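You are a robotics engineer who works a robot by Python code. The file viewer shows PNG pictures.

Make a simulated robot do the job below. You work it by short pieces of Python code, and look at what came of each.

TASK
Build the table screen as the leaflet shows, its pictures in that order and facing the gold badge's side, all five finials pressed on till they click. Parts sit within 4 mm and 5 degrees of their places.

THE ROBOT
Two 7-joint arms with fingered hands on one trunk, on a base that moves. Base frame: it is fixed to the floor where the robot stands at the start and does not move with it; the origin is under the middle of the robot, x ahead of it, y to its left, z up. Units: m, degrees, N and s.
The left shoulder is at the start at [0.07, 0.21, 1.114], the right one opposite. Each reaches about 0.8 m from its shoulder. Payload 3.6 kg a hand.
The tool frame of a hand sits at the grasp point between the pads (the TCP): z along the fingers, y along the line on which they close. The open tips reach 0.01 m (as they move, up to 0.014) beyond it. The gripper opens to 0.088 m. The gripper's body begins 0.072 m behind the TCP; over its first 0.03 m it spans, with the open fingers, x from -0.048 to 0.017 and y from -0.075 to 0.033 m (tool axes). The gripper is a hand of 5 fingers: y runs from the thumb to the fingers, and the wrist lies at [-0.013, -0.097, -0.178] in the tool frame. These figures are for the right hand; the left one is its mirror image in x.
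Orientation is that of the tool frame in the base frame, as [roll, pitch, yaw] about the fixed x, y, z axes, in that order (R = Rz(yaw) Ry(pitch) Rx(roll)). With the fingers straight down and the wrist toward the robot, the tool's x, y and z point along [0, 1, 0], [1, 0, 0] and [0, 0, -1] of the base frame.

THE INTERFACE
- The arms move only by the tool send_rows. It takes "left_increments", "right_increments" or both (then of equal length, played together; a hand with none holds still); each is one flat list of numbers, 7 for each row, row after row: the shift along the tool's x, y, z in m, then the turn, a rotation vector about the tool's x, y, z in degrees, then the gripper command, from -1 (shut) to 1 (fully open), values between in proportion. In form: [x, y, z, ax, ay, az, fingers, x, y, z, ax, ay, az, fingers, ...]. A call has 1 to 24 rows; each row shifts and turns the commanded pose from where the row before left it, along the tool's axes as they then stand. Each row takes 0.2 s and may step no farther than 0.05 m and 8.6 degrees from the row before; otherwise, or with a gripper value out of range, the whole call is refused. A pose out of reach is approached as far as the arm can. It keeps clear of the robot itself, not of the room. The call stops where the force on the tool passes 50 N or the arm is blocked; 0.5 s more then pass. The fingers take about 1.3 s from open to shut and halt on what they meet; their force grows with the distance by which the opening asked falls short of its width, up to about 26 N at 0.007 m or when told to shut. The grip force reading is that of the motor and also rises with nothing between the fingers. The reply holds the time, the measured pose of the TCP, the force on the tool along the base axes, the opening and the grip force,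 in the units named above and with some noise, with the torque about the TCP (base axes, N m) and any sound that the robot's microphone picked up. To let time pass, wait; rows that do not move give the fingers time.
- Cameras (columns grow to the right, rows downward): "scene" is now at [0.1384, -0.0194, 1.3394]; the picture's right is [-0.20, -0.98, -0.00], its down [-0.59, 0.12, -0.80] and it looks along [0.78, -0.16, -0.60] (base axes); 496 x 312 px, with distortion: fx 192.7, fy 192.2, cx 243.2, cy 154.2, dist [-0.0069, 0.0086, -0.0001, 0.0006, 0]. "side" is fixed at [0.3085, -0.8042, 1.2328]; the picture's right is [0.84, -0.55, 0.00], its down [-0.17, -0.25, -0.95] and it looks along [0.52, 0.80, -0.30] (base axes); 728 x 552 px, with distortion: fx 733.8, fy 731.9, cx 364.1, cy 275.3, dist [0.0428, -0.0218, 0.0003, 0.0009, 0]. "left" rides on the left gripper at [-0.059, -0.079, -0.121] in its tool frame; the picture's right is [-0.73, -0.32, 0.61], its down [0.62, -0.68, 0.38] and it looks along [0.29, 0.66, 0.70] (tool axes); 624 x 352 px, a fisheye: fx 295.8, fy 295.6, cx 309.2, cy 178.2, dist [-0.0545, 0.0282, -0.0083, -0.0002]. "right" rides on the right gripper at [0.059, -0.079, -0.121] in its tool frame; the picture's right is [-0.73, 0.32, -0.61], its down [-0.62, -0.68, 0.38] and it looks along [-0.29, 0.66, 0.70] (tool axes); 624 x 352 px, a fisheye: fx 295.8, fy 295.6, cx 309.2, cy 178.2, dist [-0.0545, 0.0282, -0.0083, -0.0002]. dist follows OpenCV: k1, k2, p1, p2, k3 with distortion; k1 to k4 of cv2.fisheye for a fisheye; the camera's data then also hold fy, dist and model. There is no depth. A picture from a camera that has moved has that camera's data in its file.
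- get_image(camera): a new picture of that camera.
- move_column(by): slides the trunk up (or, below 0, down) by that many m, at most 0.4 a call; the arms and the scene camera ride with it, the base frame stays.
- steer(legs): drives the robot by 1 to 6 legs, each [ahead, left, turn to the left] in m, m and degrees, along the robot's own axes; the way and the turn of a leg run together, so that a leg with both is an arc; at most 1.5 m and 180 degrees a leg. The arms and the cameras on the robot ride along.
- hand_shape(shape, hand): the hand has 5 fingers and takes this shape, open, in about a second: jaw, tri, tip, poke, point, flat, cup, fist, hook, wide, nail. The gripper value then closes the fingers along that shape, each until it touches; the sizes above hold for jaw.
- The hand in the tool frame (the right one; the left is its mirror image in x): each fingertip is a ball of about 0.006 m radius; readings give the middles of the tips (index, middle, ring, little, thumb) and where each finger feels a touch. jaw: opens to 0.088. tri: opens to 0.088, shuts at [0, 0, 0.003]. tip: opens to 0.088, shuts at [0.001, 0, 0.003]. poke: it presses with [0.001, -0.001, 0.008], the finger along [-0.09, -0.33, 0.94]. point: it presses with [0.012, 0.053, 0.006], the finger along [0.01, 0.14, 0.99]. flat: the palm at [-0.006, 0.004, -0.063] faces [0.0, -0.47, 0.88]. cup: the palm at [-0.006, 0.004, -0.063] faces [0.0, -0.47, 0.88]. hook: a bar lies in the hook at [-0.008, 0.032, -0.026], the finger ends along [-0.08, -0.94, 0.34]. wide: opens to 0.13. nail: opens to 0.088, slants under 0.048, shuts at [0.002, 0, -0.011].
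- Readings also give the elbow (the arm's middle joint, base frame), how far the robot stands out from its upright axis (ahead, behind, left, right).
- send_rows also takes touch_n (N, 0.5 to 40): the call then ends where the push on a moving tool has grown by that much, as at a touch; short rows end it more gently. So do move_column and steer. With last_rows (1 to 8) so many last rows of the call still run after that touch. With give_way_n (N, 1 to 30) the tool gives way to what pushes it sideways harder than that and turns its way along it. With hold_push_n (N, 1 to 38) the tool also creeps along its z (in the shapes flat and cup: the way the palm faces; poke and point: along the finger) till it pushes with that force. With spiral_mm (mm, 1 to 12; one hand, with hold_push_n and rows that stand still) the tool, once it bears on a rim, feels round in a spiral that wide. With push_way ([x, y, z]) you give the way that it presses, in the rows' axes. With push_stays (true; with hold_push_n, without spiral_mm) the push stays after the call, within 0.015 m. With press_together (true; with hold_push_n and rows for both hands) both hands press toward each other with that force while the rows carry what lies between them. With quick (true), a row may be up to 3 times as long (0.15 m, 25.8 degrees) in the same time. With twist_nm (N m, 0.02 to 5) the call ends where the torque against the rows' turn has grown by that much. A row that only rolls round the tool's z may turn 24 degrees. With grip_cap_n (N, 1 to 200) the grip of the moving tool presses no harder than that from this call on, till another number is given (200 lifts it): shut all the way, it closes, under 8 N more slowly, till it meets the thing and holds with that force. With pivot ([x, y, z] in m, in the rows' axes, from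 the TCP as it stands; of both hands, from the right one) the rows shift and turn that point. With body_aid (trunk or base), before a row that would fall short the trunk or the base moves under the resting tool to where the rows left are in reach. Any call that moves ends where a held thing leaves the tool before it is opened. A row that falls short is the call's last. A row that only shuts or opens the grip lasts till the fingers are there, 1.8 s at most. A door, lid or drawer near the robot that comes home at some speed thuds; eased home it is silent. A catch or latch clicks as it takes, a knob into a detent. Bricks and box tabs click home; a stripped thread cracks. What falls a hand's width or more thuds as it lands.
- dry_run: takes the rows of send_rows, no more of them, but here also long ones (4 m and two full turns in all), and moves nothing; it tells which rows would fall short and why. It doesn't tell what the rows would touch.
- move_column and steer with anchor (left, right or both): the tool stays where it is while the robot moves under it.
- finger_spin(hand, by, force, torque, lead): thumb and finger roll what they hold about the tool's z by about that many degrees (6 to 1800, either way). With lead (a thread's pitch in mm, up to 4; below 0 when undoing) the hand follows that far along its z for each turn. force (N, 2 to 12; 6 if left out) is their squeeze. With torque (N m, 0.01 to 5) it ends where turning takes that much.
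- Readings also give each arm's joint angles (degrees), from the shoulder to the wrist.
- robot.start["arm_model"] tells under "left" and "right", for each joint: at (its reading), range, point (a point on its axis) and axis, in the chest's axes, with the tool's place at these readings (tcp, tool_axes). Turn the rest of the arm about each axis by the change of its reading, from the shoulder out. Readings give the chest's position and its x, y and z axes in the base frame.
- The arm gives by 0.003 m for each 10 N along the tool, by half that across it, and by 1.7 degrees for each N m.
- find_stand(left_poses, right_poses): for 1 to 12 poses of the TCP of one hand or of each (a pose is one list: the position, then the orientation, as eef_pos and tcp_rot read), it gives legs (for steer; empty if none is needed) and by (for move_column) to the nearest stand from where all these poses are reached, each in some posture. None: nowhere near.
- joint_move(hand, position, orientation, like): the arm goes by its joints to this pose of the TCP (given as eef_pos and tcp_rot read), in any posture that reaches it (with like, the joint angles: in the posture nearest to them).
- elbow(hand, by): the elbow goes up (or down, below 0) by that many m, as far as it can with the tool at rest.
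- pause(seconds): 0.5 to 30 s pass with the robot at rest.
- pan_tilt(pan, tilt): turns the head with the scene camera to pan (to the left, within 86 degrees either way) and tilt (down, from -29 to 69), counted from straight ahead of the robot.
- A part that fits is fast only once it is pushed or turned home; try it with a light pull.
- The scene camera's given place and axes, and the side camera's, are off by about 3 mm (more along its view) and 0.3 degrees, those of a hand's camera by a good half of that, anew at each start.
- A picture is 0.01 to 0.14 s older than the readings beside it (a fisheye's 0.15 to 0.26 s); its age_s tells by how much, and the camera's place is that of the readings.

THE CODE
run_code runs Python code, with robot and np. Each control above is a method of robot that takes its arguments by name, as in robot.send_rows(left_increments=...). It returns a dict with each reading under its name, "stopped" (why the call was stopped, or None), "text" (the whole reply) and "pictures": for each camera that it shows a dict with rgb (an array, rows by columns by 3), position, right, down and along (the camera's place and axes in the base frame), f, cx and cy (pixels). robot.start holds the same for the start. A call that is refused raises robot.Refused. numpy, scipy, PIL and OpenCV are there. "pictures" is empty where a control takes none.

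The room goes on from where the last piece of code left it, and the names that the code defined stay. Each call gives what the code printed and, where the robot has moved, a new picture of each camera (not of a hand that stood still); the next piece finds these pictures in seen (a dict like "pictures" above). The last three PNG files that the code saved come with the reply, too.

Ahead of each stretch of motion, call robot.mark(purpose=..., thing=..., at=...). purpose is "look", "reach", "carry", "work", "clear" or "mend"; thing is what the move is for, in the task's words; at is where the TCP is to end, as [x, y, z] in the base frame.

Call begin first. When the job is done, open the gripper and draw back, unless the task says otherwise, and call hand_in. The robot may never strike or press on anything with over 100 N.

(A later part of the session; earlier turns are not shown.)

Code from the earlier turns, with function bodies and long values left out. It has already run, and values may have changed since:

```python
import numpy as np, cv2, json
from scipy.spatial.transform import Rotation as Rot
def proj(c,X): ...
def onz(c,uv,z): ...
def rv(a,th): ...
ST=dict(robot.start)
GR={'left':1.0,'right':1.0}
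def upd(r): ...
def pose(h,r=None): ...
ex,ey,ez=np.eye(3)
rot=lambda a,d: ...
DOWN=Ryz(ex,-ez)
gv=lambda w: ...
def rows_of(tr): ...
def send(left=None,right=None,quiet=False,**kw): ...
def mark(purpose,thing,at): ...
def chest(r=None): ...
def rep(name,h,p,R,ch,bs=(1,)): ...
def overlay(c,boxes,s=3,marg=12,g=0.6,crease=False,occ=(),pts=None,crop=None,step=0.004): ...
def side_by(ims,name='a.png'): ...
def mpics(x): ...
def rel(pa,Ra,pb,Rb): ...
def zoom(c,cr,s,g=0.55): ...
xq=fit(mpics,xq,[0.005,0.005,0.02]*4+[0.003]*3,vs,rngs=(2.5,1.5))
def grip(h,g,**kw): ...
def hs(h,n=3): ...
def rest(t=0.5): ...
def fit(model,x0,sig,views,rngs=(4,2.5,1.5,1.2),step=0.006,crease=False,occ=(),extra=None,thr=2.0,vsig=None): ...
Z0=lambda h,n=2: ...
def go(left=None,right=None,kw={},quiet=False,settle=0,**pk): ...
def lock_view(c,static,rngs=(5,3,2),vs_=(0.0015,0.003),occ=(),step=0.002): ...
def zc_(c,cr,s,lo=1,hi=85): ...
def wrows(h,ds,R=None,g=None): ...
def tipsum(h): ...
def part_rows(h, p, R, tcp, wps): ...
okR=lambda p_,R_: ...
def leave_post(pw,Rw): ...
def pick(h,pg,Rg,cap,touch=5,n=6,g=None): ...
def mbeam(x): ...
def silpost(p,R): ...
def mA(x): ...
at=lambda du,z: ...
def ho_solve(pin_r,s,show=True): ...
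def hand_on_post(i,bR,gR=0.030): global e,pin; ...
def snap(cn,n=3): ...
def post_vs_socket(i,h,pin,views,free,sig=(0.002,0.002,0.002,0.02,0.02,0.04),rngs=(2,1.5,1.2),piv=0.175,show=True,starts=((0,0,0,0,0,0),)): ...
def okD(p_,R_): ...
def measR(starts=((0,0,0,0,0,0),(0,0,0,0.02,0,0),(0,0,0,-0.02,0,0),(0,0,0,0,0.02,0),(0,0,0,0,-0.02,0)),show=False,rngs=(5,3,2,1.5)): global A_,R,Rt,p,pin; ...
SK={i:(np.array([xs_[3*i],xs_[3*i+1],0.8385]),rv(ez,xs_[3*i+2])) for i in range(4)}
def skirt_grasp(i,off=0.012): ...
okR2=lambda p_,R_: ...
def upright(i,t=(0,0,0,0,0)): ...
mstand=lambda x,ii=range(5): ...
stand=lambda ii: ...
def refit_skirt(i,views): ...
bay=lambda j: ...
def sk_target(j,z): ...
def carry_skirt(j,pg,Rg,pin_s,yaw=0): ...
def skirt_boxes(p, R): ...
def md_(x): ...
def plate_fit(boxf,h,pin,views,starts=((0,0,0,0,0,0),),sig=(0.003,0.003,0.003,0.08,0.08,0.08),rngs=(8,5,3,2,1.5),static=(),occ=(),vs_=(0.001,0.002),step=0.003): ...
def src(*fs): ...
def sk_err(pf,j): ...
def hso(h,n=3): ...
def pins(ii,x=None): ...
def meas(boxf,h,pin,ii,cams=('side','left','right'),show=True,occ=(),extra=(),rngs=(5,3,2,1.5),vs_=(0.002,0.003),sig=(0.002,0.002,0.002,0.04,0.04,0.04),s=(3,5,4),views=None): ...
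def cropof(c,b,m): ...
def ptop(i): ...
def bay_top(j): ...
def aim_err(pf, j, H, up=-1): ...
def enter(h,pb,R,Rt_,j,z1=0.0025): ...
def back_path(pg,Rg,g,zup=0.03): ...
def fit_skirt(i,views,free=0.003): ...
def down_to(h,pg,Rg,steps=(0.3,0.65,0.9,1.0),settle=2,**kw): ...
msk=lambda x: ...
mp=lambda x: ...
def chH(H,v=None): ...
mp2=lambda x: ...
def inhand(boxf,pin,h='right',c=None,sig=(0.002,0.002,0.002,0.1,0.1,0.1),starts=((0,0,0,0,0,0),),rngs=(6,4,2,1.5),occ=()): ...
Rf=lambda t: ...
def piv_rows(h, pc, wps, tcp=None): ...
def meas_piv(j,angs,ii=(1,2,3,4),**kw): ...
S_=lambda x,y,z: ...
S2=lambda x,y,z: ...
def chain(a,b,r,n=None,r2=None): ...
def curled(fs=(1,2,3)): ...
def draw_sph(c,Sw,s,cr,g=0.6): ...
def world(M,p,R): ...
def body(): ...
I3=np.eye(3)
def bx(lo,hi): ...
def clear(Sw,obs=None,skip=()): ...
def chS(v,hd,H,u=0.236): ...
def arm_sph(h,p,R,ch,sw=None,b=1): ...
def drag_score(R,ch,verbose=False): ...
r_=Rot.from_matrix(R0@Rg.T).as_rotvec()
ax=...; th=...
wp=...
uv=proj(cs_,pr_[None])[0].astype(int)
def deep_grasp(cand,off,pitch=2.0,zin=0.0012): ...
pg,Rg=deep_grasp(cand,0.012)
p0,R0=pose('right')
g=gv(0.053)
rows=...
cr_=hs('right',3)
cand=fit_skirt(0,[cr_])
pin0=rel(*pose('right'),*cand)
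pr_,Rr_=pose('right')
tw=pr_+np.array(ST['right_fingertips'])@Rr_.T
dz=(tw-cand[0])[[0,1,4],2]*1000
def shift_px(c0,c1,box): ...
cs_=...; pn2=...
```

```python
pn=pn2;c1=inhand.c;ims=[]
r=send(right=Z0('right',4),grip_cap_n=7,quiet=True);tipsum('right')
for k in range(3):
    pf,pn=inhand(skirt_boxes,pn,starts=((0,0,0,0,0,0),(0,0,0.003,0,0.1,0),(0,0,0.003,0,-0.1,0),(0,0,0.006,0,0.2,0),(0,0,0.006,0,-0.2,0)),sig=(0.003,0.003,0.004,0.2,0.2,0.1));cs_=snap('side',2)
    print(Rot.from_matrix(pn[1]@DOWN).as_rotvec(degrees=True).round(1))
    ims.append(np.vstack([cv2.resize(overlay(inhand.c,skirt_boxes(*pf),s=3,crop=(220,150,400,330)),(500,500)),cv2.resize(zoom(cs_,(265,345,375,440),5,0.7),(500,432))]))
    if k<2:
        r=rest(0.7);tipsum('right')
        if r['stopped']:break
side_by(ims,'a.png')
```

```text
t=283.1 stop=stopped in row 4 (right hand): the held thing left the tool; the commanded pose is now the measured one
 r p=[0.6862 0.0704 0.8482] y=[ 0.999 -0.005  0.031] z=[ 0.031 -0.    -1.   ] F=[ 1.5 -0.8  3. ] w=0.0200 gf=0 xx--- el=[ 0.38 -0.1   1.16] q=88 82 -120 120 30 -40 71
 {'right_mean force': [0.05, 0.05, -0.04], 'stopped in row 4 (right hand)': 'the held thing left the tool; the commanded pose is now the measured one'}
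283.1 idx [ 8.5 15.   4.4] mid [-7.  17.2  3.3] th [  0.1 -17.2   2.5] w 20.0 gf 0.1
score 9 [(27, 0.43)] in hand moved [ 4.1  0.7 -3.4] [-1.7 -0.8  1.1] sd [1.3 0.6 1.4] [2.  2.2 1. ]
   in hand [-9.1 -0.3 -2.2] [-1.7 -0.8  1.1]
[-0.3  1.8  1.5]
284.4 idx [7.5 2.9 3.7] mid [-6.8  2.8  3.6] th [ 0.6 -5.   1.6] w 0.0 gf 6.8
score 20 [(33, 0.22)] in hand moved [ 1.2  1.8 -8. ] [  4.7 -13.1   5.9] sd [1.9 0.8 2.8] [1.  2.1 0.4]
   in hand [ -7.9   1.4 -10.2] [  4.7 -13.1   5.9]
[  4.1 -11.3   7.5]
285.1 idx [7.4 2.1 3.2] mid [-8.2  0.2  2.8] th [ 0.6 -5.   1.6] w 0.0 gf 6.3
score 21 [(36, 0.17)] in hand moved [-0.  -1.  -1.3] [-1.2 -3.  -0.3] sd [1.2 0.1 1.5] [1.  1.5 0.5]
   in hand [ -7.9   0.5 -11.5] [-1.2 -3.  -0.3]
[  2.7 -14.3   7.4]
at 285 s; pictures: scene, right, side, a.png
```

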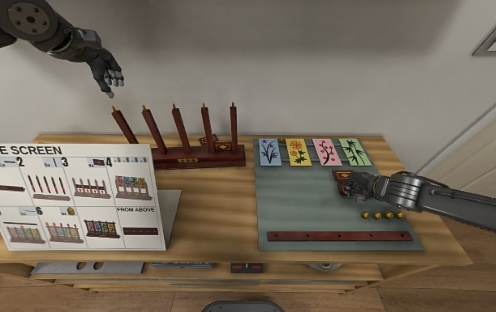

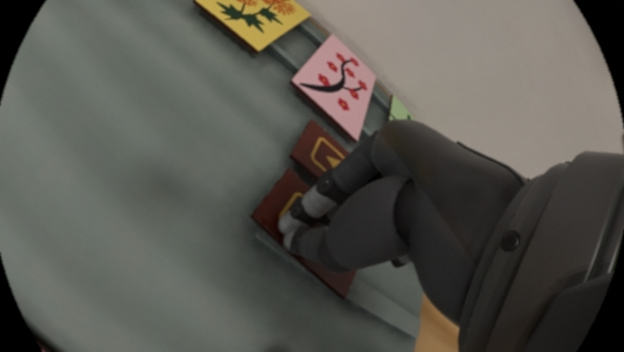

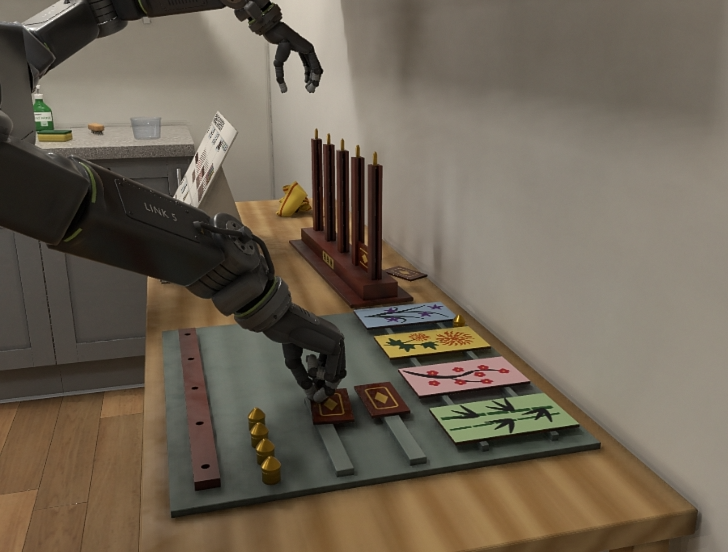

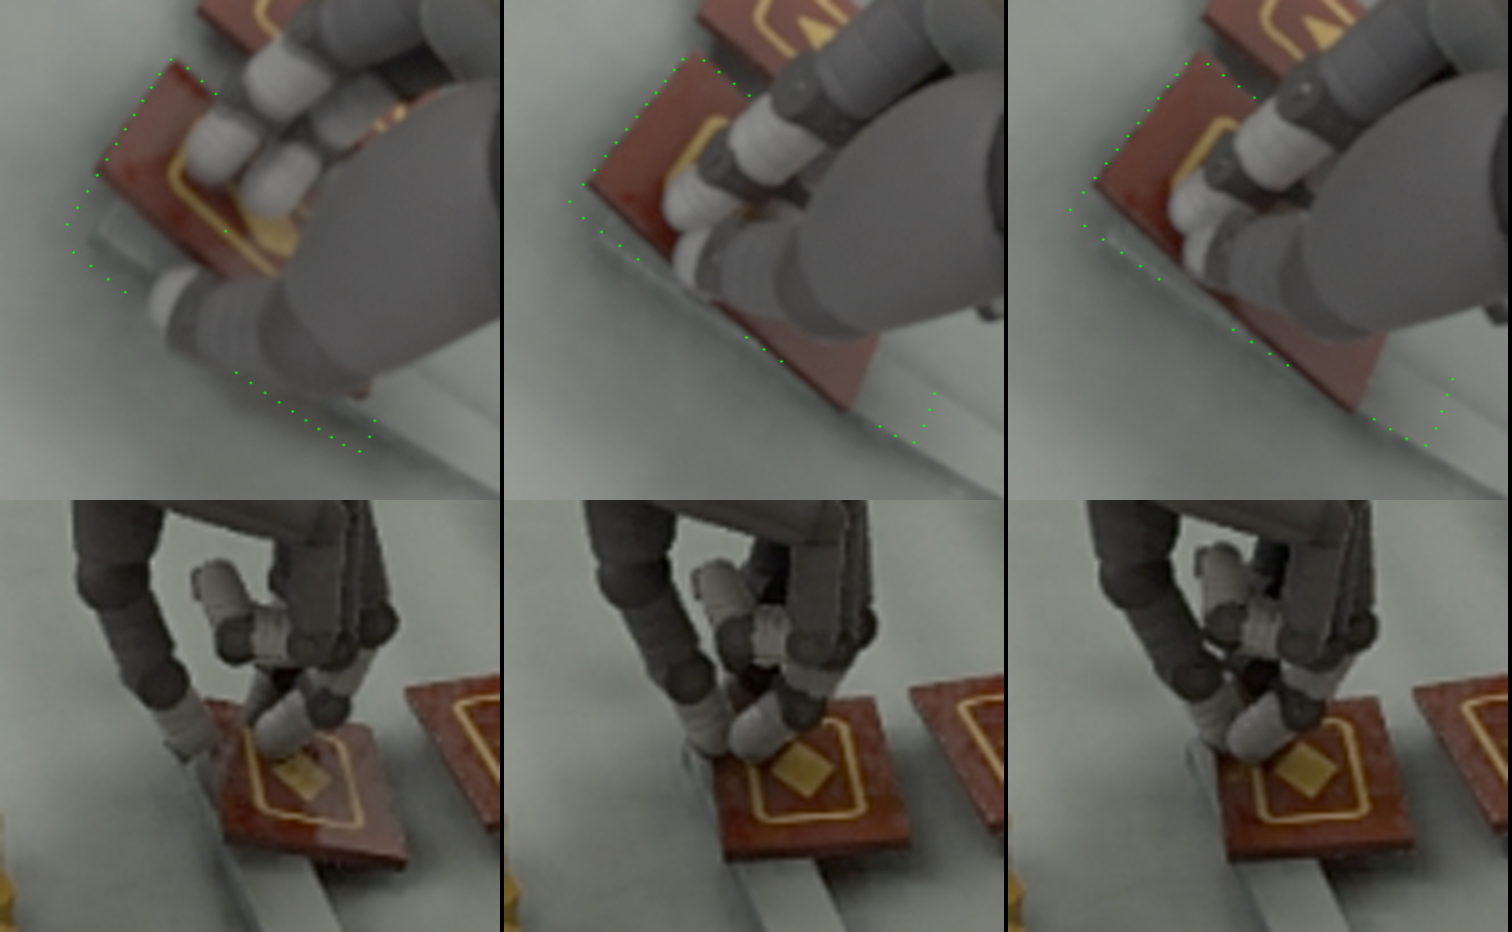

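```python
cr_=hs('right',4);cs_=snap('side',4)
pb_=mpics(xq);ks=lock_view(cs_,[pb_[i] for i in (0,1,3)]+skirt_boxes(*SK[2]),vs_=(0.003,0.003));print(fit.info)
def fit_free(p_,R_,views,starts,sig=(0.003,0.003,0.003,0.1,0.15,0.1),boxf=skirt_boxes,rngs=(6,4,2,1.5),occ=()):
    P_=lambda x:(p_+x[:3],Rot.from_rotvec(x[3:]).as_matrix()@R_);best=None
    for s0 in starts:
        x=fit(lambda x:boxf(*P_(x)),s0,sig,views,rngs=rngs,step=0.003,occ=occ,vsig=[(0.001,0.001)]*len(views))
        if best is None or fit.score>best[0]:best=(fit.score,x,fit.info,fit.views)
    x=best[1];p,R=P_(x);print('score %.0f'%best[0],best[2],p,Rot.from_matrix(R).as_rotvec(degrees=True).round(1));fit_free.views=best[3];return p,R
cand=fit_free(np.array([0.699,0.056,0.8385]),I3,[cr_,ks],[(0,0,0,0,a,b) for a in (0,0.2,0.35) for b in (0,-0.15)])
pr_,Rr_=pose('right');tw=pr_+np.array(ST['right_fingertips'])@Rr_.T;print(tw[[0,1,4]])
side_by([overlay(fit_free.views[0],skirt_boxes(*cand),s=4,marg=30,pts=tw[[0,1,4]]),overlay(fit_free.views[1],skirt_boxes(*cand),s=8,marg=25,pts=tw[[0,1,4]])],'a.png')
for q in ((314.5,426),(335,424),(335,474),(354,470)):print(onz(ks,np.array(q),0.837))
```

```text
[(799, 0.14)]
score 94 [(36, 0.17), (96, 0.15)] [0.7007 0.0572 0.8387] [ 0.2 -1.3 -8.1]
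[[0.6886 0.0783 0.8462]
 [0.6866 0.0627 0.8465]
 [0.6814 0.0715 0.8475]]
[0.6733 0.0185 0.837 ]
[0.6957 0.0167 0.837 ]
[ 0.6724 -0.0769  0.837 ]
[ 0.6918 -0.0753  0.837 ]
at 285 s; pictures: a.png
```

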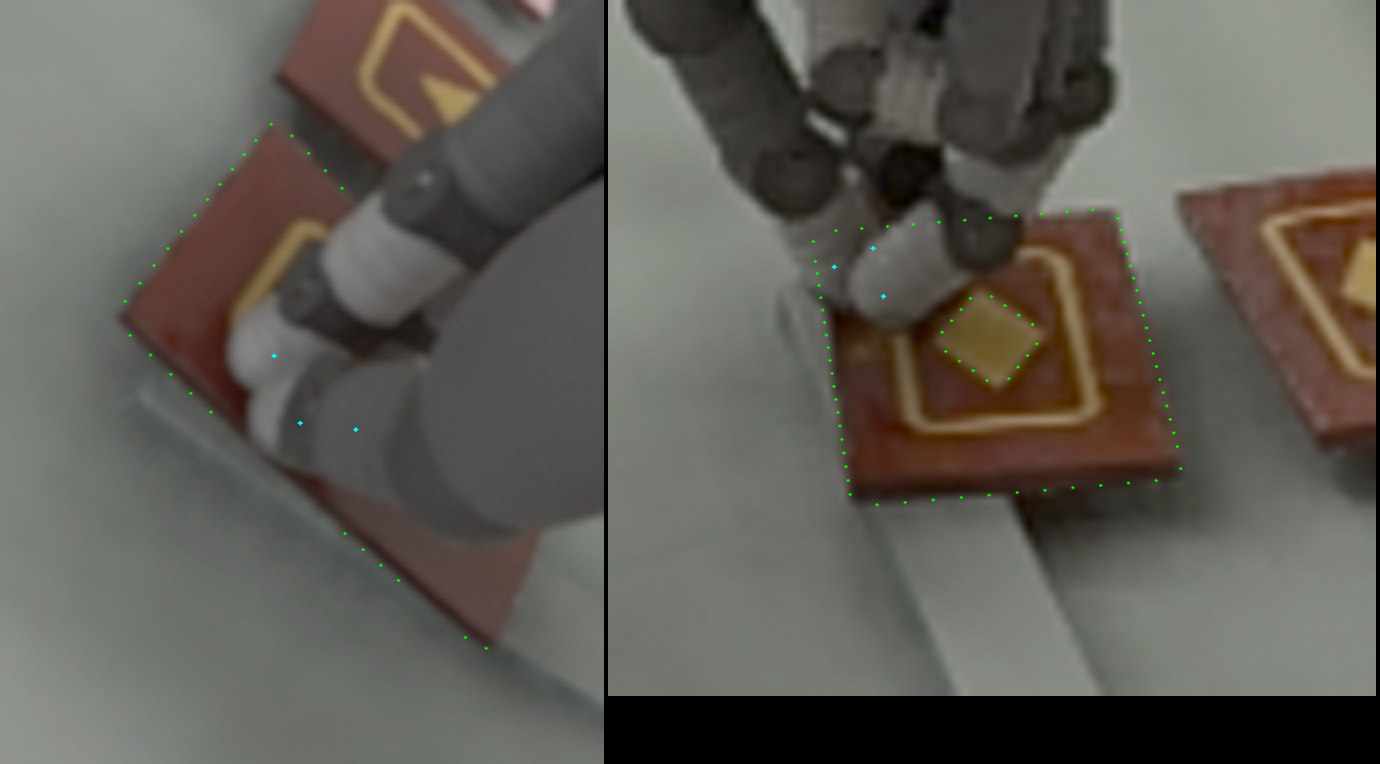

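```python
p0,R0=pose('right');pc=tw[:2].mean(0);mark('mend','skirt',p0+[-0.014,0,0])
rows=[[0,0,0,0,0,0,GR['right']]]+part_rows('right',pc,I3,(p0,R0),[(pc+[-0.012,0,0],rot(ez,8),5)])
r=send(right=rows,hold_push_n=1.5,grip_cap_n=3);tipsum('right')
r=send(right=wrows('right',[[-0.002,0,0]]*2+[[0,0,0.004],[0,0,0.008],[0,0,0.008]])+Z0('right',2))
cr_=hs('right',4);cs_=snap('side',4);ks=dict(ks,rgb=cs_['rgb']);ks.pop('lin',None)
cand=fit_free(np.array([0.687,0.056,0.8385]),I3,[cr_,ks],[(u,0,0,0,0,b) for u in (0,0.005) for b in (0,-0.1)])
side_by([overlay(fit_free.views[0],skirt_boxes(*cand),s=4,marg=30),overlay(fit_free.views[1],skirt_boxes(*cand),s=8,marg=25)],'a.png')
```

```text
t=286.9 stop=None
 r p=[0.6737 0.0699 0.8485] y=[0.99  0.136 0.033] z=[ 0.033  0.004 -0.999] F=[-0.   1.4 -0.2] w=0.0000 gf=3  el=[ 0.36 -0.1   1.17] q=89 85 -121 121 35 -34 58
286.9 idx [7.6 1.  2.9] mid [-7.   2.9  2.8] th [-0.5 -4.9  3.6] w 0.0 gf 3.2
t=288.7 stop=None
 r p=[0.6695 0.071  0.8687] y=[0.99  0.136 0.033] z=[ 0.033  0.004 -0.999] F=[-0.1 -0.7 -0.7] w=0.0000 gf=3  el=[ 0.35 -0.1   1.17] q=91 87 -119 123 40 -37 54
 {'right_mean force': [0.23, 0.06, 0.18]}
score 58 [(32, 0.34), (87, 0.32)] [0.6916 0.0585 0.8387] [-0.  14.9 -7.8]
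at 290 s; pictures: scene, right, side, a.png
```

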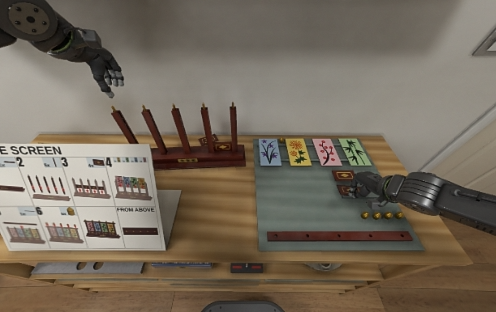

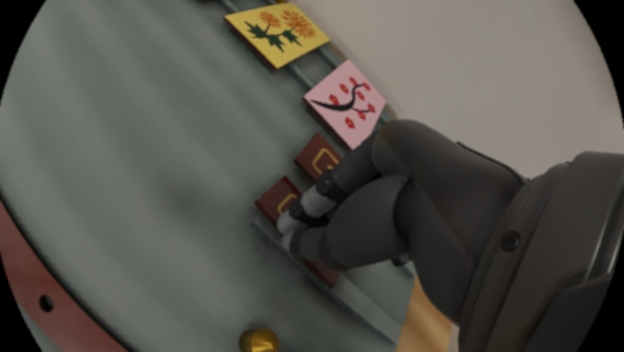

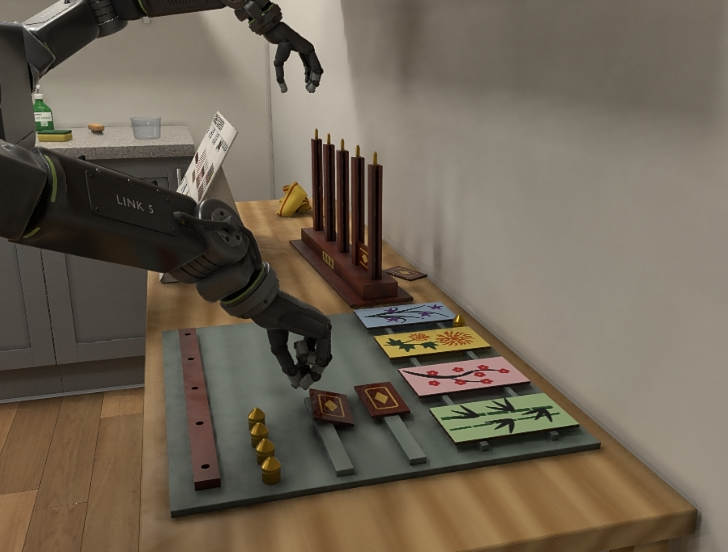

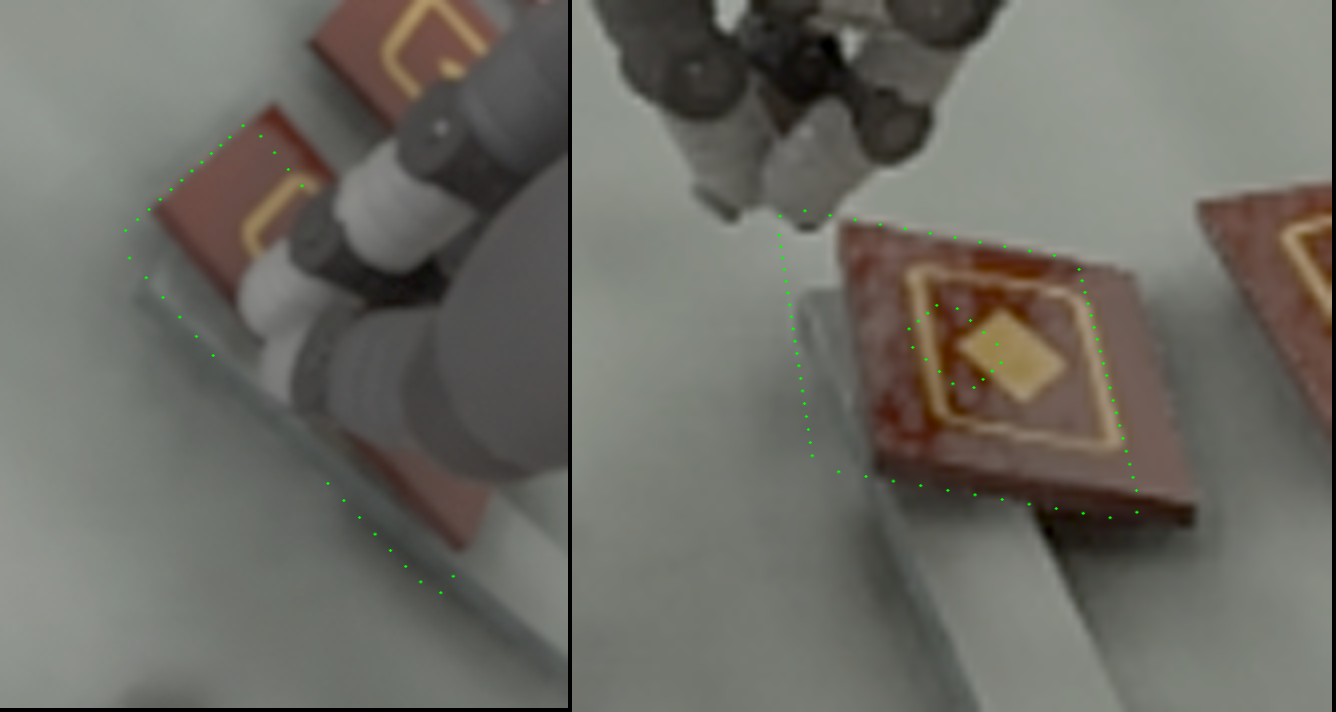

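```python
SK[0]=fit_free(np.array([0.7005,0.0575,0.8375]),rot(ez,-8)@rot(ey,15),[cr_,ks],[(0,0,0,0,0,0)])
Rt=rot(ey,-8)@DOWN
def tcp_for_thumb(th,w,R=None,zt=0.0023):
    R=Rt if R is None else R;return np.array(th)-R@np.array([0,-(w/2+0.0062),zt])
p2=SK[2][0];pg=tcp_for_thumb(p2+[-0.0175,0.0155,0.022],0.048)
mark('reach','skirt',pg+[0,0,-0.02])
r=go(right=[(pg+[-0.02,0,0.012],Rt,gv(0.03),0.7)],quiet=True,kw=dict(grip_cap_n=9))
r=upd(robot.hand_shape(shape='jaw',hand='right'));GR['right']=1.0
p0,R0=pose('right');g=gv(0.048)
r=send(right=rows_of([(p0+(pg-p0)*t,Rt if t else R0,g) for t in (0,0.4,0.8,1)])+[[0,0,0,0,0,0,g]]*3);tipsum('right')
cr_=hs('right',4);cand=fit_skirt(2,[cr_]);pr_,Rr_=pose('right');tw=pr_+np.array(ST['right_fingertips'])@Rr_.T;print(((tw-cand[0])*1000).round(1))
cs_=snap('side',3);ks=dict(ks,rgb=cs_['rgb']);ks.pop('lin',None)
ped=lambda x:[(np.array([x[0],0.0,0.8331+x[2]]),I3,np.array([x[1]/2,0.075,0.0039]),lambda ax,si,sj,vi,vj:bool(ax==1 and si==1))]
side_by([overlay(cr_,skirt_boxes(*cand),s=3,marg=50,pts=tw),overlay(ks,skirt_boxes(*SK[2]),s=7,crop=(320,340,440,470))],'a.png')
for q in ((386.5,418),(403,415),(409.5,459),(427,456)):print(onz(ks,np.array(q),0.837))
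```

```text
score 82 [(27, 0.21), (97, 0.16)] [0.7001 0.0576 0.8389] [-3.5 14.1 -9.2]
t=293.4 stop=None
 r p=[0.7725 0.072  0.8672] y=[ 0.99  -0.     0.141] z=[ 0.141  0.003 -0.99 ] F=[ 0.4  0.4 -0.1] w=0.0480 gf=0  el=[ 0.43 -0.08  1.16] q=89 71 -117 108 32 -36 72
 {'right_mean force': [0.51, 0.11, 0.16]}
293.4 idx [ 4.5 30.   2.5] mid [-8.7 30.4  2.7] th [  0.3 -30.4   2.8] w 48.0 gf 0.0
skirt 2 [ 1.2 -0.2 -0.1  1.4] [(65, 0.09)]
[[ 41.5  20.5  29.1]
 [ 41.9   7.3  28.9]
 [ 42.6  -6.8  32.3]
 [ 41.7 -19.6  42.3]
 [-18.2  16.4  20.2]]
[0.7536 0.0141 0.837 ]
[0.7734 0.0157 0.837 ]
[ 0.7501 -0.0714  0.837 ]
[ 0.7689 -0.0709  0.837 ]
at 293 s; pictures: scene, right, side, a.png
```

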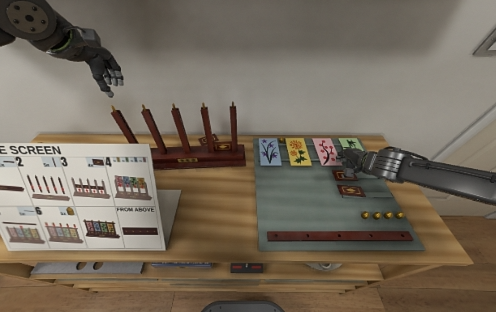

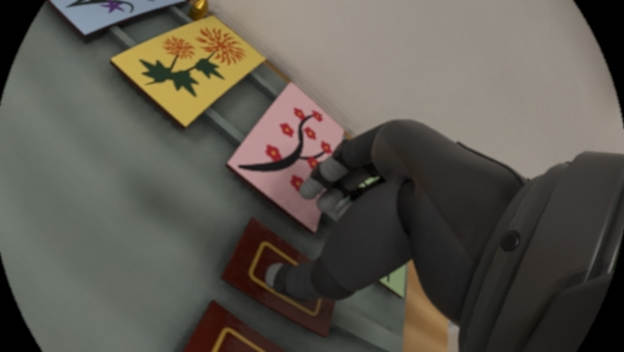

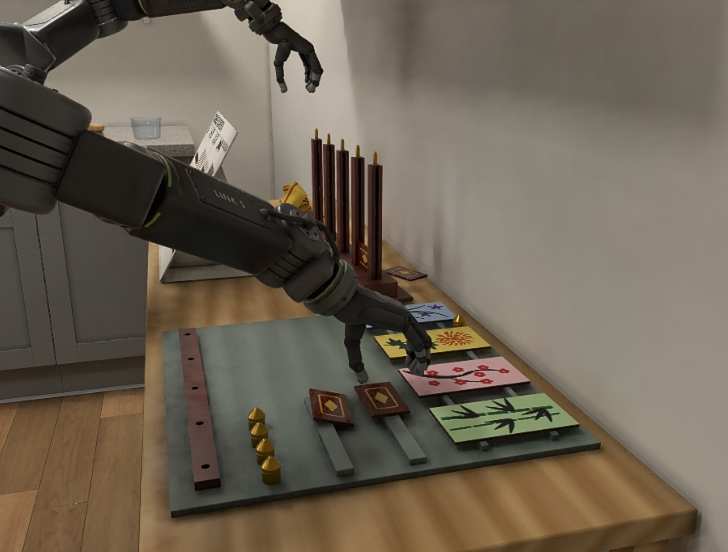

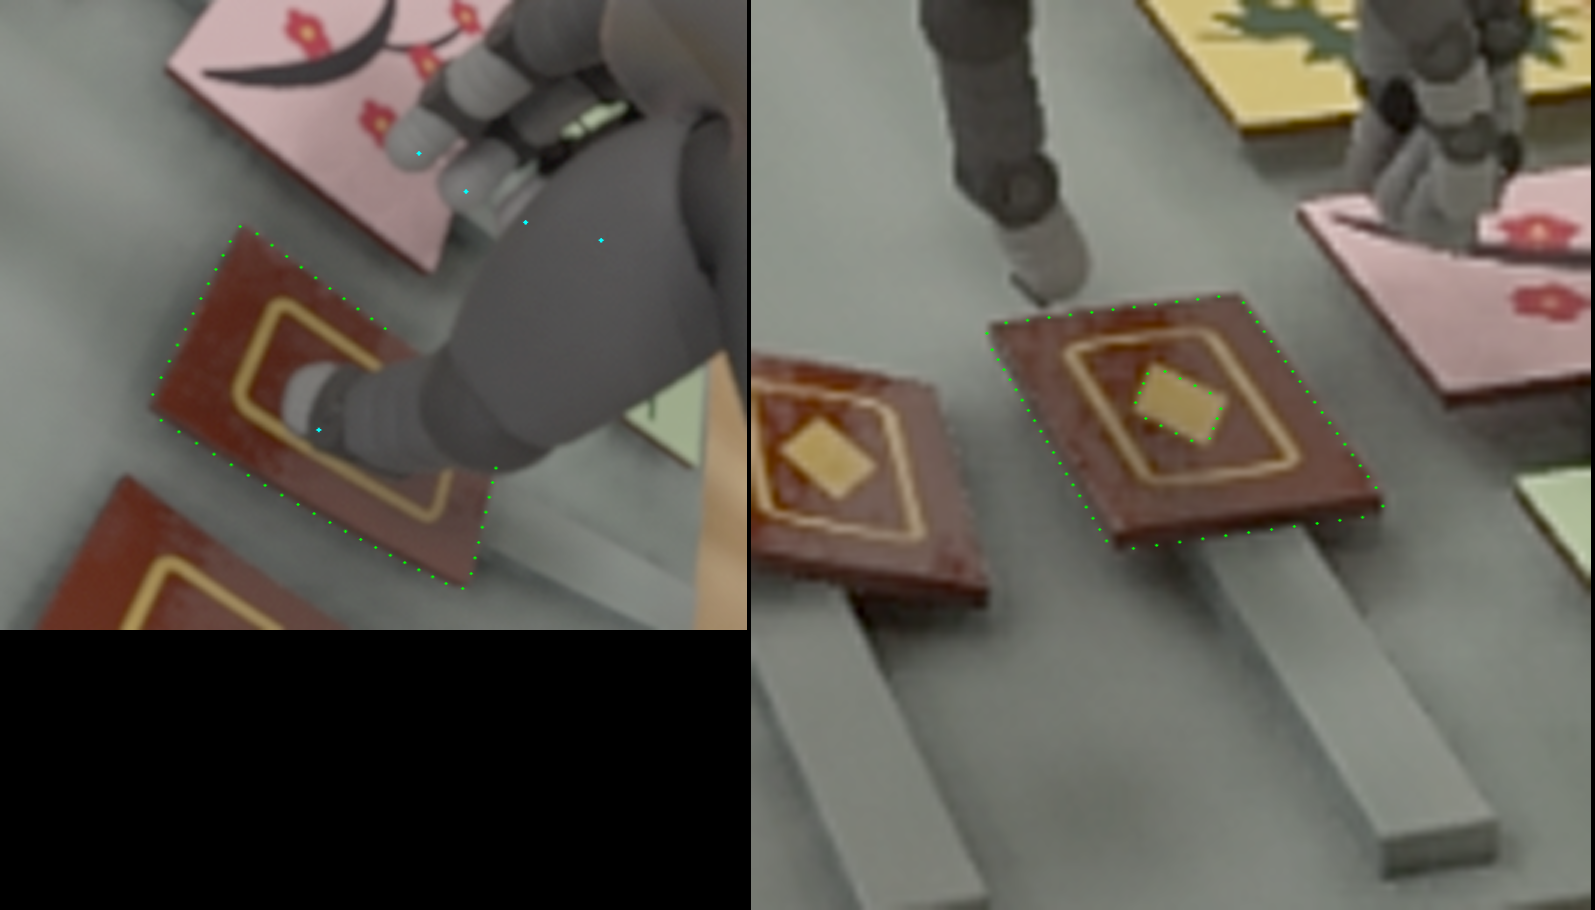

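```python
S3=lambda x,y:onz(ks,np.array([320+(x-751+.5)/7-.5,340+(y+.5)/7-.5]),0.837)
e_=np.array([S3(*q) for q in ((1212,548),(1380,840),(1305,532),(1495,820))]);print(e_)
sk_s=fit_skirt(2,[ks]);print(sk_s[0])
un=np.polyval(np.polyfit(e_[:2,1],e_[:2,0],1),0.056)-sk_s[0][0];uf=np.polyval(np.polyfit(e_[2:,1],e_[2:,0],1),0.056)-sk_s[0][0];print('rest edges from the skirt middle',un,uf)
```

```text
[[ 0.7526  0.0148  0.837 ]
 [ 0.7497 -0.0723  0.837 ]
 [ 0.7684  0.0157  0.837 ]
 [ 0.7673 -0.0718  0.837 ]]
skirt 2 [-0.2 -1.5 -1.   1.1] [(101, 0.16)]
[0.7596 0.0547 0.8396]
rest edges from the skirt middle -0.005718385708049056 0.009215642291611537
at 293 s; pictures: none, as the robot has not moved
```

```python
def pedb(x,v0=-0.03,hl=0.04):return [(np.array([x[0],v0,0.8331+x[2]]),rv(ez,x[3]),np.array([x[1]/2,hl,0.0039]),lambda ax,si,sj,vi,vj:bool(ax==1 and (vi or vj) and (si==1 or sj==1) and False) or bool(ax==1 and (vi or vj)))]
for c,sk in ((cr_,cand),(ks,sk_s)):
    for w0 in (0.016,0.02):
        x=fit(pedb,[sk[0][0],w0,sk[0][2]-0.8385,0],[0.003,0.003,0.0003,0.01],[c],rngs=(3,2,1.5),step=0.002,thr=0.6);print(c['name'],((x[0]-sk[0][0])*1000).round(1),(x[1:]*1000).round(1),fit.info,round(fit.score))
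    side_by([zc_(c,(330,250,420,330) if c is cr_ else (375,400,440,470),10,1,99),overlay(c,pedb(x),s=10,crop=(330,250,420,330) if c is cr_ else (375,400,440,470))],'a.png' if c is cr_ else 'b.png')
```

```text
right -1.0 [17.3  1.4 -2.9] [(83, 0.09)] 49
right -1.0 [17.3  1.4 -3.2] [(83, 0.09)] 49
side -1.2 [17.3  1.1 -5. ] [(120, 0.08)] 91
side -1.2 [17.3  1.1 -5. ] [(120, 0.08)] 92
at 293 s; pictures: a.png, b.png
```

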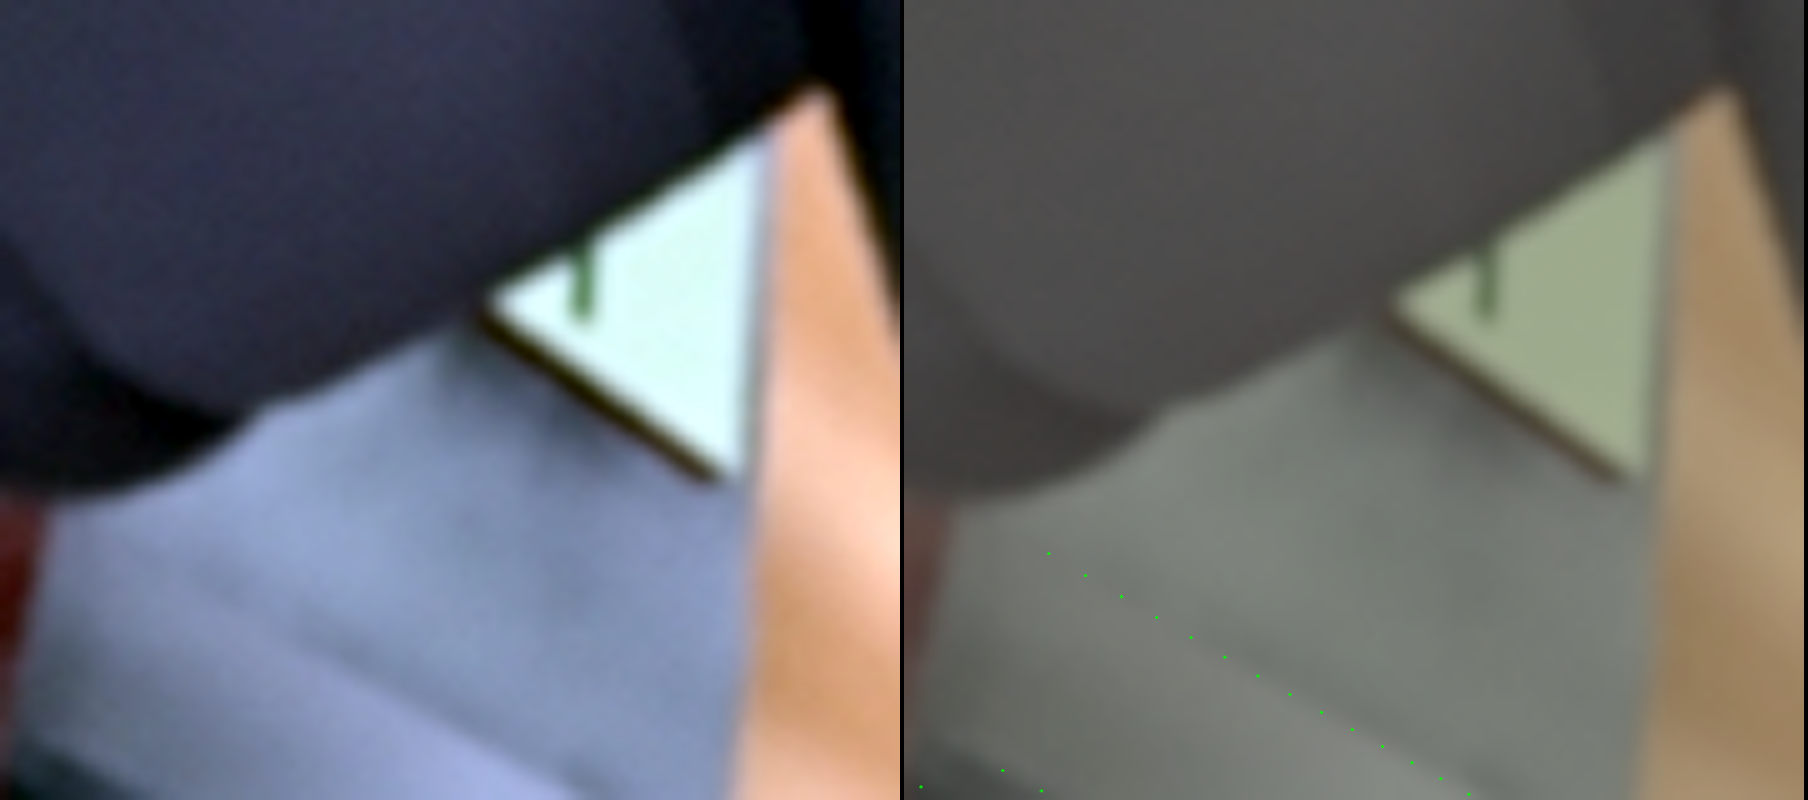

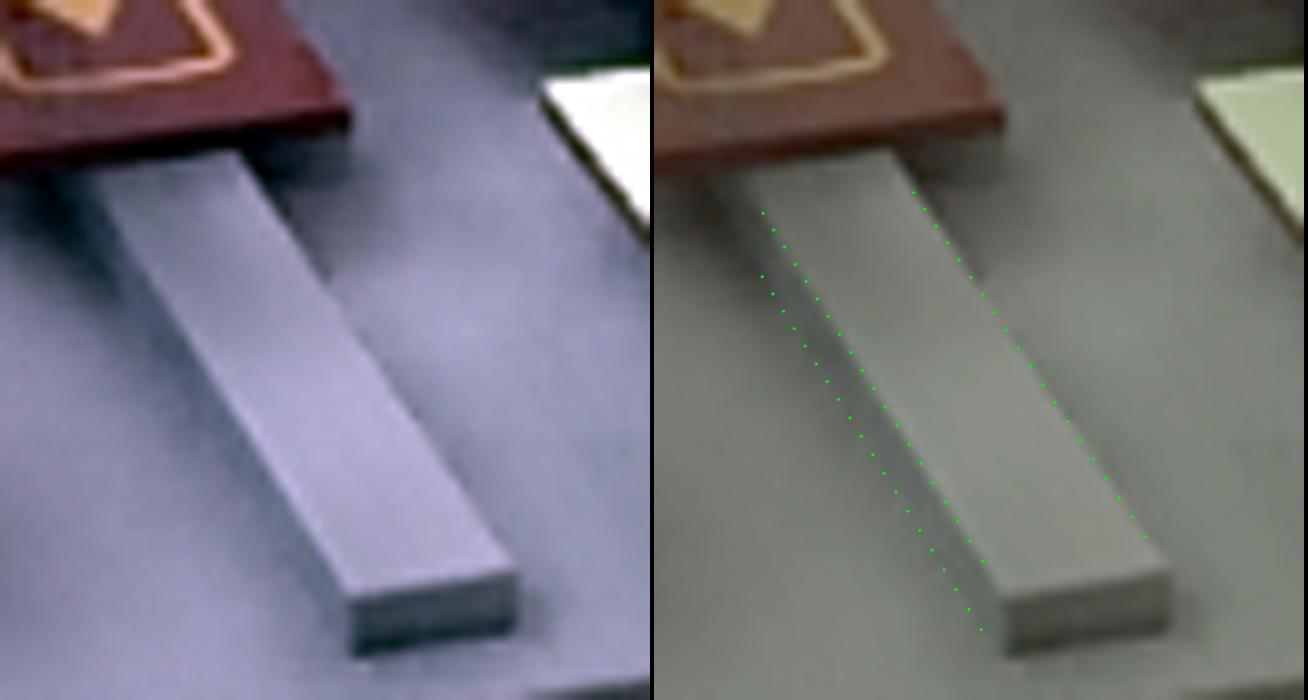

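```python
SK[2]=cand
def thumb_now():
    p,R=pose('right');return p+R@np.array(ST['right_fingertips'])[4]
PIV=cand[0]+[-0.0096,0.0155,-0.0092]       # foot of the fulcrum on the mat, under the thumb's line
def th_rows(pts,ws=None):
    p,R=pose('right');th=thumb_now();w0=ST['right_gripper_width'];rows=[];last=np.zeros(3)
    for k,(du,h_) in enumerate(pts):
        w=w0 if ws is None else ws[k]
        d=PIV+[du*1e-3,0,h_*1e-3]-th+R[:,1]*(w-w0)/2
        rows.append([*map(float,R.T@(d-last)),0,0,0,GR['right'] if ws is None else gv(w)]);last=d
    return rows
mark('work','skirt',pose('right')[0]+[-0.004,0,-0.018])
r=send(right=th_rows([(-8.2,24),(-8.2,19.5),(-9,15.8),(-10.8,13.2),(-12.3,11.5)])+Z0('right',2),touch_n=3);tipsum('right');print((thumb_now()-PIV)*1000)
def look_tip(i,angs=(-20,-30,-40),show=True):
    global ks
    c=hs('right',3);ks=dict(ks,rgb=snap('side',3)['rgb']);ks.pop('lin',None)
    if show:side_by([zoom(c,(220,140,420,340),4,0.6),zoom(ks,(300,330,440,440),7,0.7)],'a.png')
    return c
cr_=look_tip(2)
```

```text
t=295.0 stop=None
 r p=[0.7687 0.0722 0.8489] y=[ 0.99  -0.     0.141] z=[ 0.141  0.003 -0.99 ] F=[ 0.2 -0.2  0.2] w=0.0484 gf=0  el=[ 0.43 -0.08  1.16] q=85 71 -116 106 28 -34 76
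 {'right_mean force': [0.31, 0.1, -0.05]}
295.0 idx [ 4.5 30.   2.5] mid [-8.7 30.4  2.7] th [  0.3 -30.4   2.8] w 48.4 gf 0.1
[-12.4591   1.0227  11.148 ]
at 295 s; pictures: scene, right, side, a.png
```

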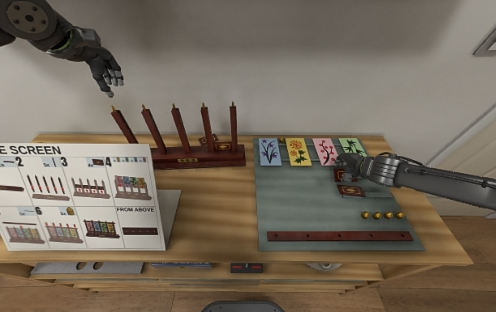

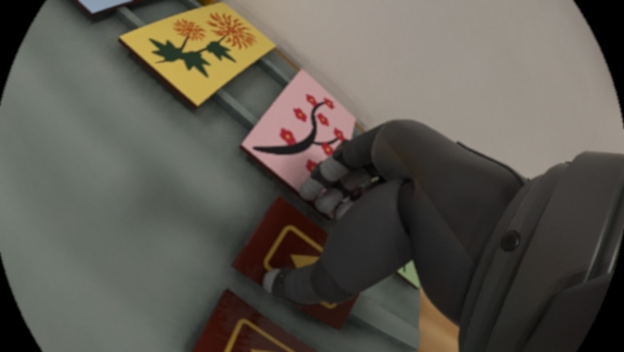

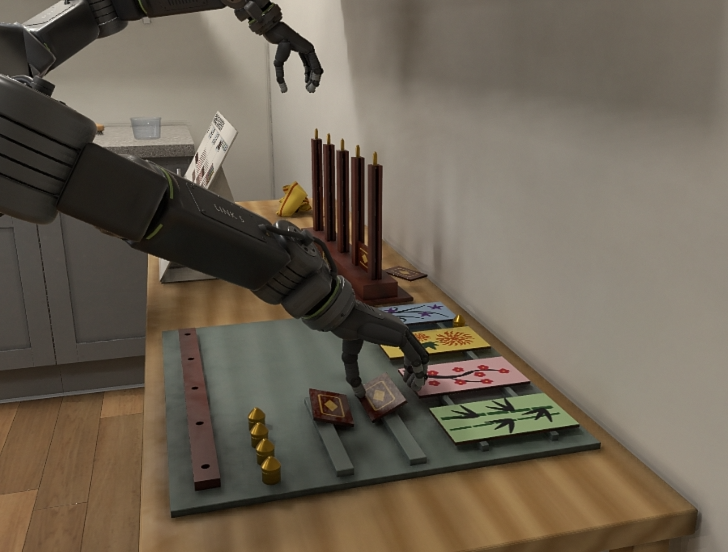

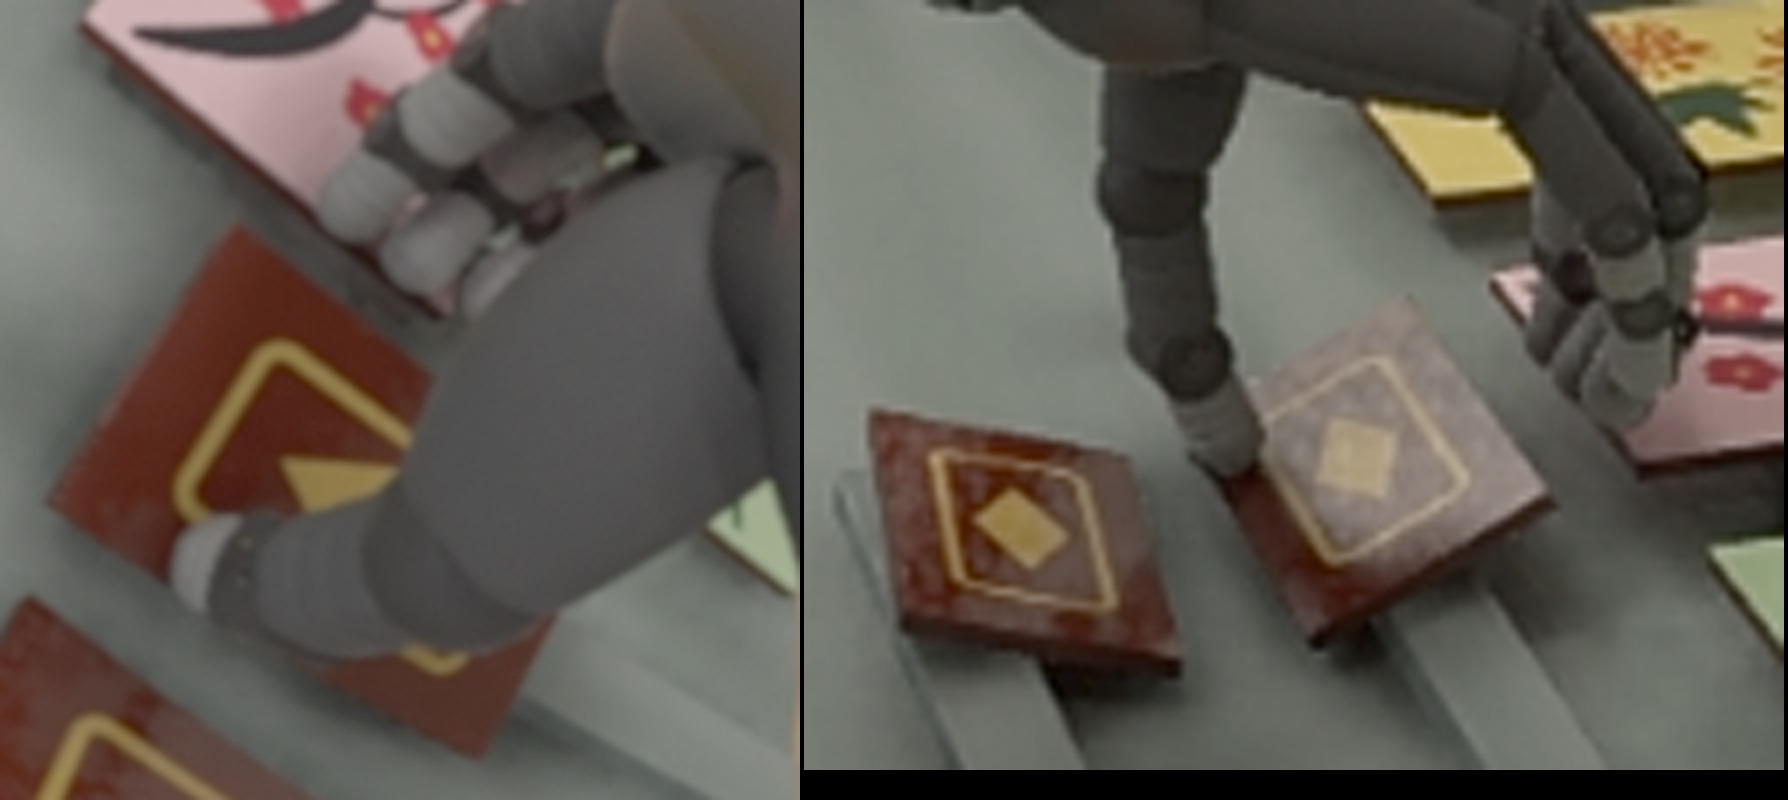

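```python
cand=fit_free(SK[2][0]+[-0.002,0,0.005],rot(ey,-28),[cr_],[(0,0,0,0,0,0)])
mark('mend','skirt',pose('right')[0]+[0.004,0,0.014])
r=send(right=th_rows([(-10.8,13.5),(-9,16.5),(-8.2,21),(-8.2,27)]),quiet=True)
r=upd(robot.hand_shape(shape='tri',hand='right'));GR['right']=1.0
r=send(right=[[0,0,0,0,0,0,gv(0.046)]],quiet=True);tipsum('right')
cr_=hs('right',4);cand=fit_skirt(2,[cr_]);print(((thumb_now()-cand[0])*1000).round(1))
x=fit(pedb,[cand[0][0]-0.001,0.0173,cand[0][2]-0.8385,0],[0.003,0.0001,0.0003,0.003],[cr_],rngs=(3,2,1.5),step=0.002,thr=0.6);print('rest',((x[0]-cand[0][0])*1000).round(1),fit.info)
PIV=np.array([x[0]-0.0086,cand[0][1]+0.0155,cand[0][2]-0.0092]);SK[2]=cand
mark('work','skirt',pose('right')[0]+[-0.004,0,-0.016])
r=send(right=th_rows([(-8.2,20),(-9,15.8),(-10.8,13),(-12.2,10.8)])+Z0('right',2),touch_n=3);tipsum('right');print((thumb_now()-PIV)*1000)
cr_=look_tip(2)
cand=fit_free(SK[2][0]+[-0.002,0,0.005],rot(ey,-30),[cr_],[(0,0,0,0,0,0),(0,0,0,0,-0.1,0)])
p_,R_=pose('right');tw=p_+np.array(ST['right_fingertips'])@R_.T
print('far end lower corner',((cand[0]+cand[1]@[0.0225,0,-0.0015]-PIV)*1000).round(1),'near end',((cand[0]+cand[1]@[-0.0225,0,-0.0015]-PIV)*1000).round(1),'tips',((tw-PIV)*1000).round(1))
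```

```text
score 26 [(54, 0.18)] [0.7585 0.0572 0.8429] [  0.1 -24.6  -0.3]
298.8 idx [ 8.  28.3  2.5] mid [-6.4 29.   2.9] th [ -0.5 -28.7   1.7] w 44.8 gf 0.0
skirt 2 [ 0.   0.8 -0.8 -0.3] [(65, 0.11)]
[-15.   13.2  19.9]
rest -1.0 [(81, 0.14)]
t=300.4 stop=None
 r p=[0.7651 0.0739 0.8472] y=[ 0.99  -0.     0.139] z=[ 0.139  0.003 -0.99 ] F=[-0.2 -0.5  0.1] w=0.0453 gf=0  el=[ 0.43 -0.08  1.16] q=84 71 -115 107 26 -35 76
 {'right_mean force': [-0.18, -0.08, -0.31]}
300.4 idx [ 8.  28.3  2.5] mid [-6.4 29.   2.9] th [ -0.3 -29.7   1.9] w 45.3 gf 0.0
[-15.492    1.3254  10.7921]
score 18 [(40, 0.23)] [0.7583 0.0568 0.8433] [ -1.1 -33.3   0. ]
far end lower corner [ 26.4 -15.4  24. ] near end [-11.2 -15.7  -0.7] tips [[ 42.    9.6  18.3]
 [ 42.8  -4.8  17.9]
 [  1.7 -19.8  61.2]
 [ -0.1 -29.7  67.8]
 [-15.5   1.3  10.8]]
at 300 s; pictures: scene, right, side, a.png
```

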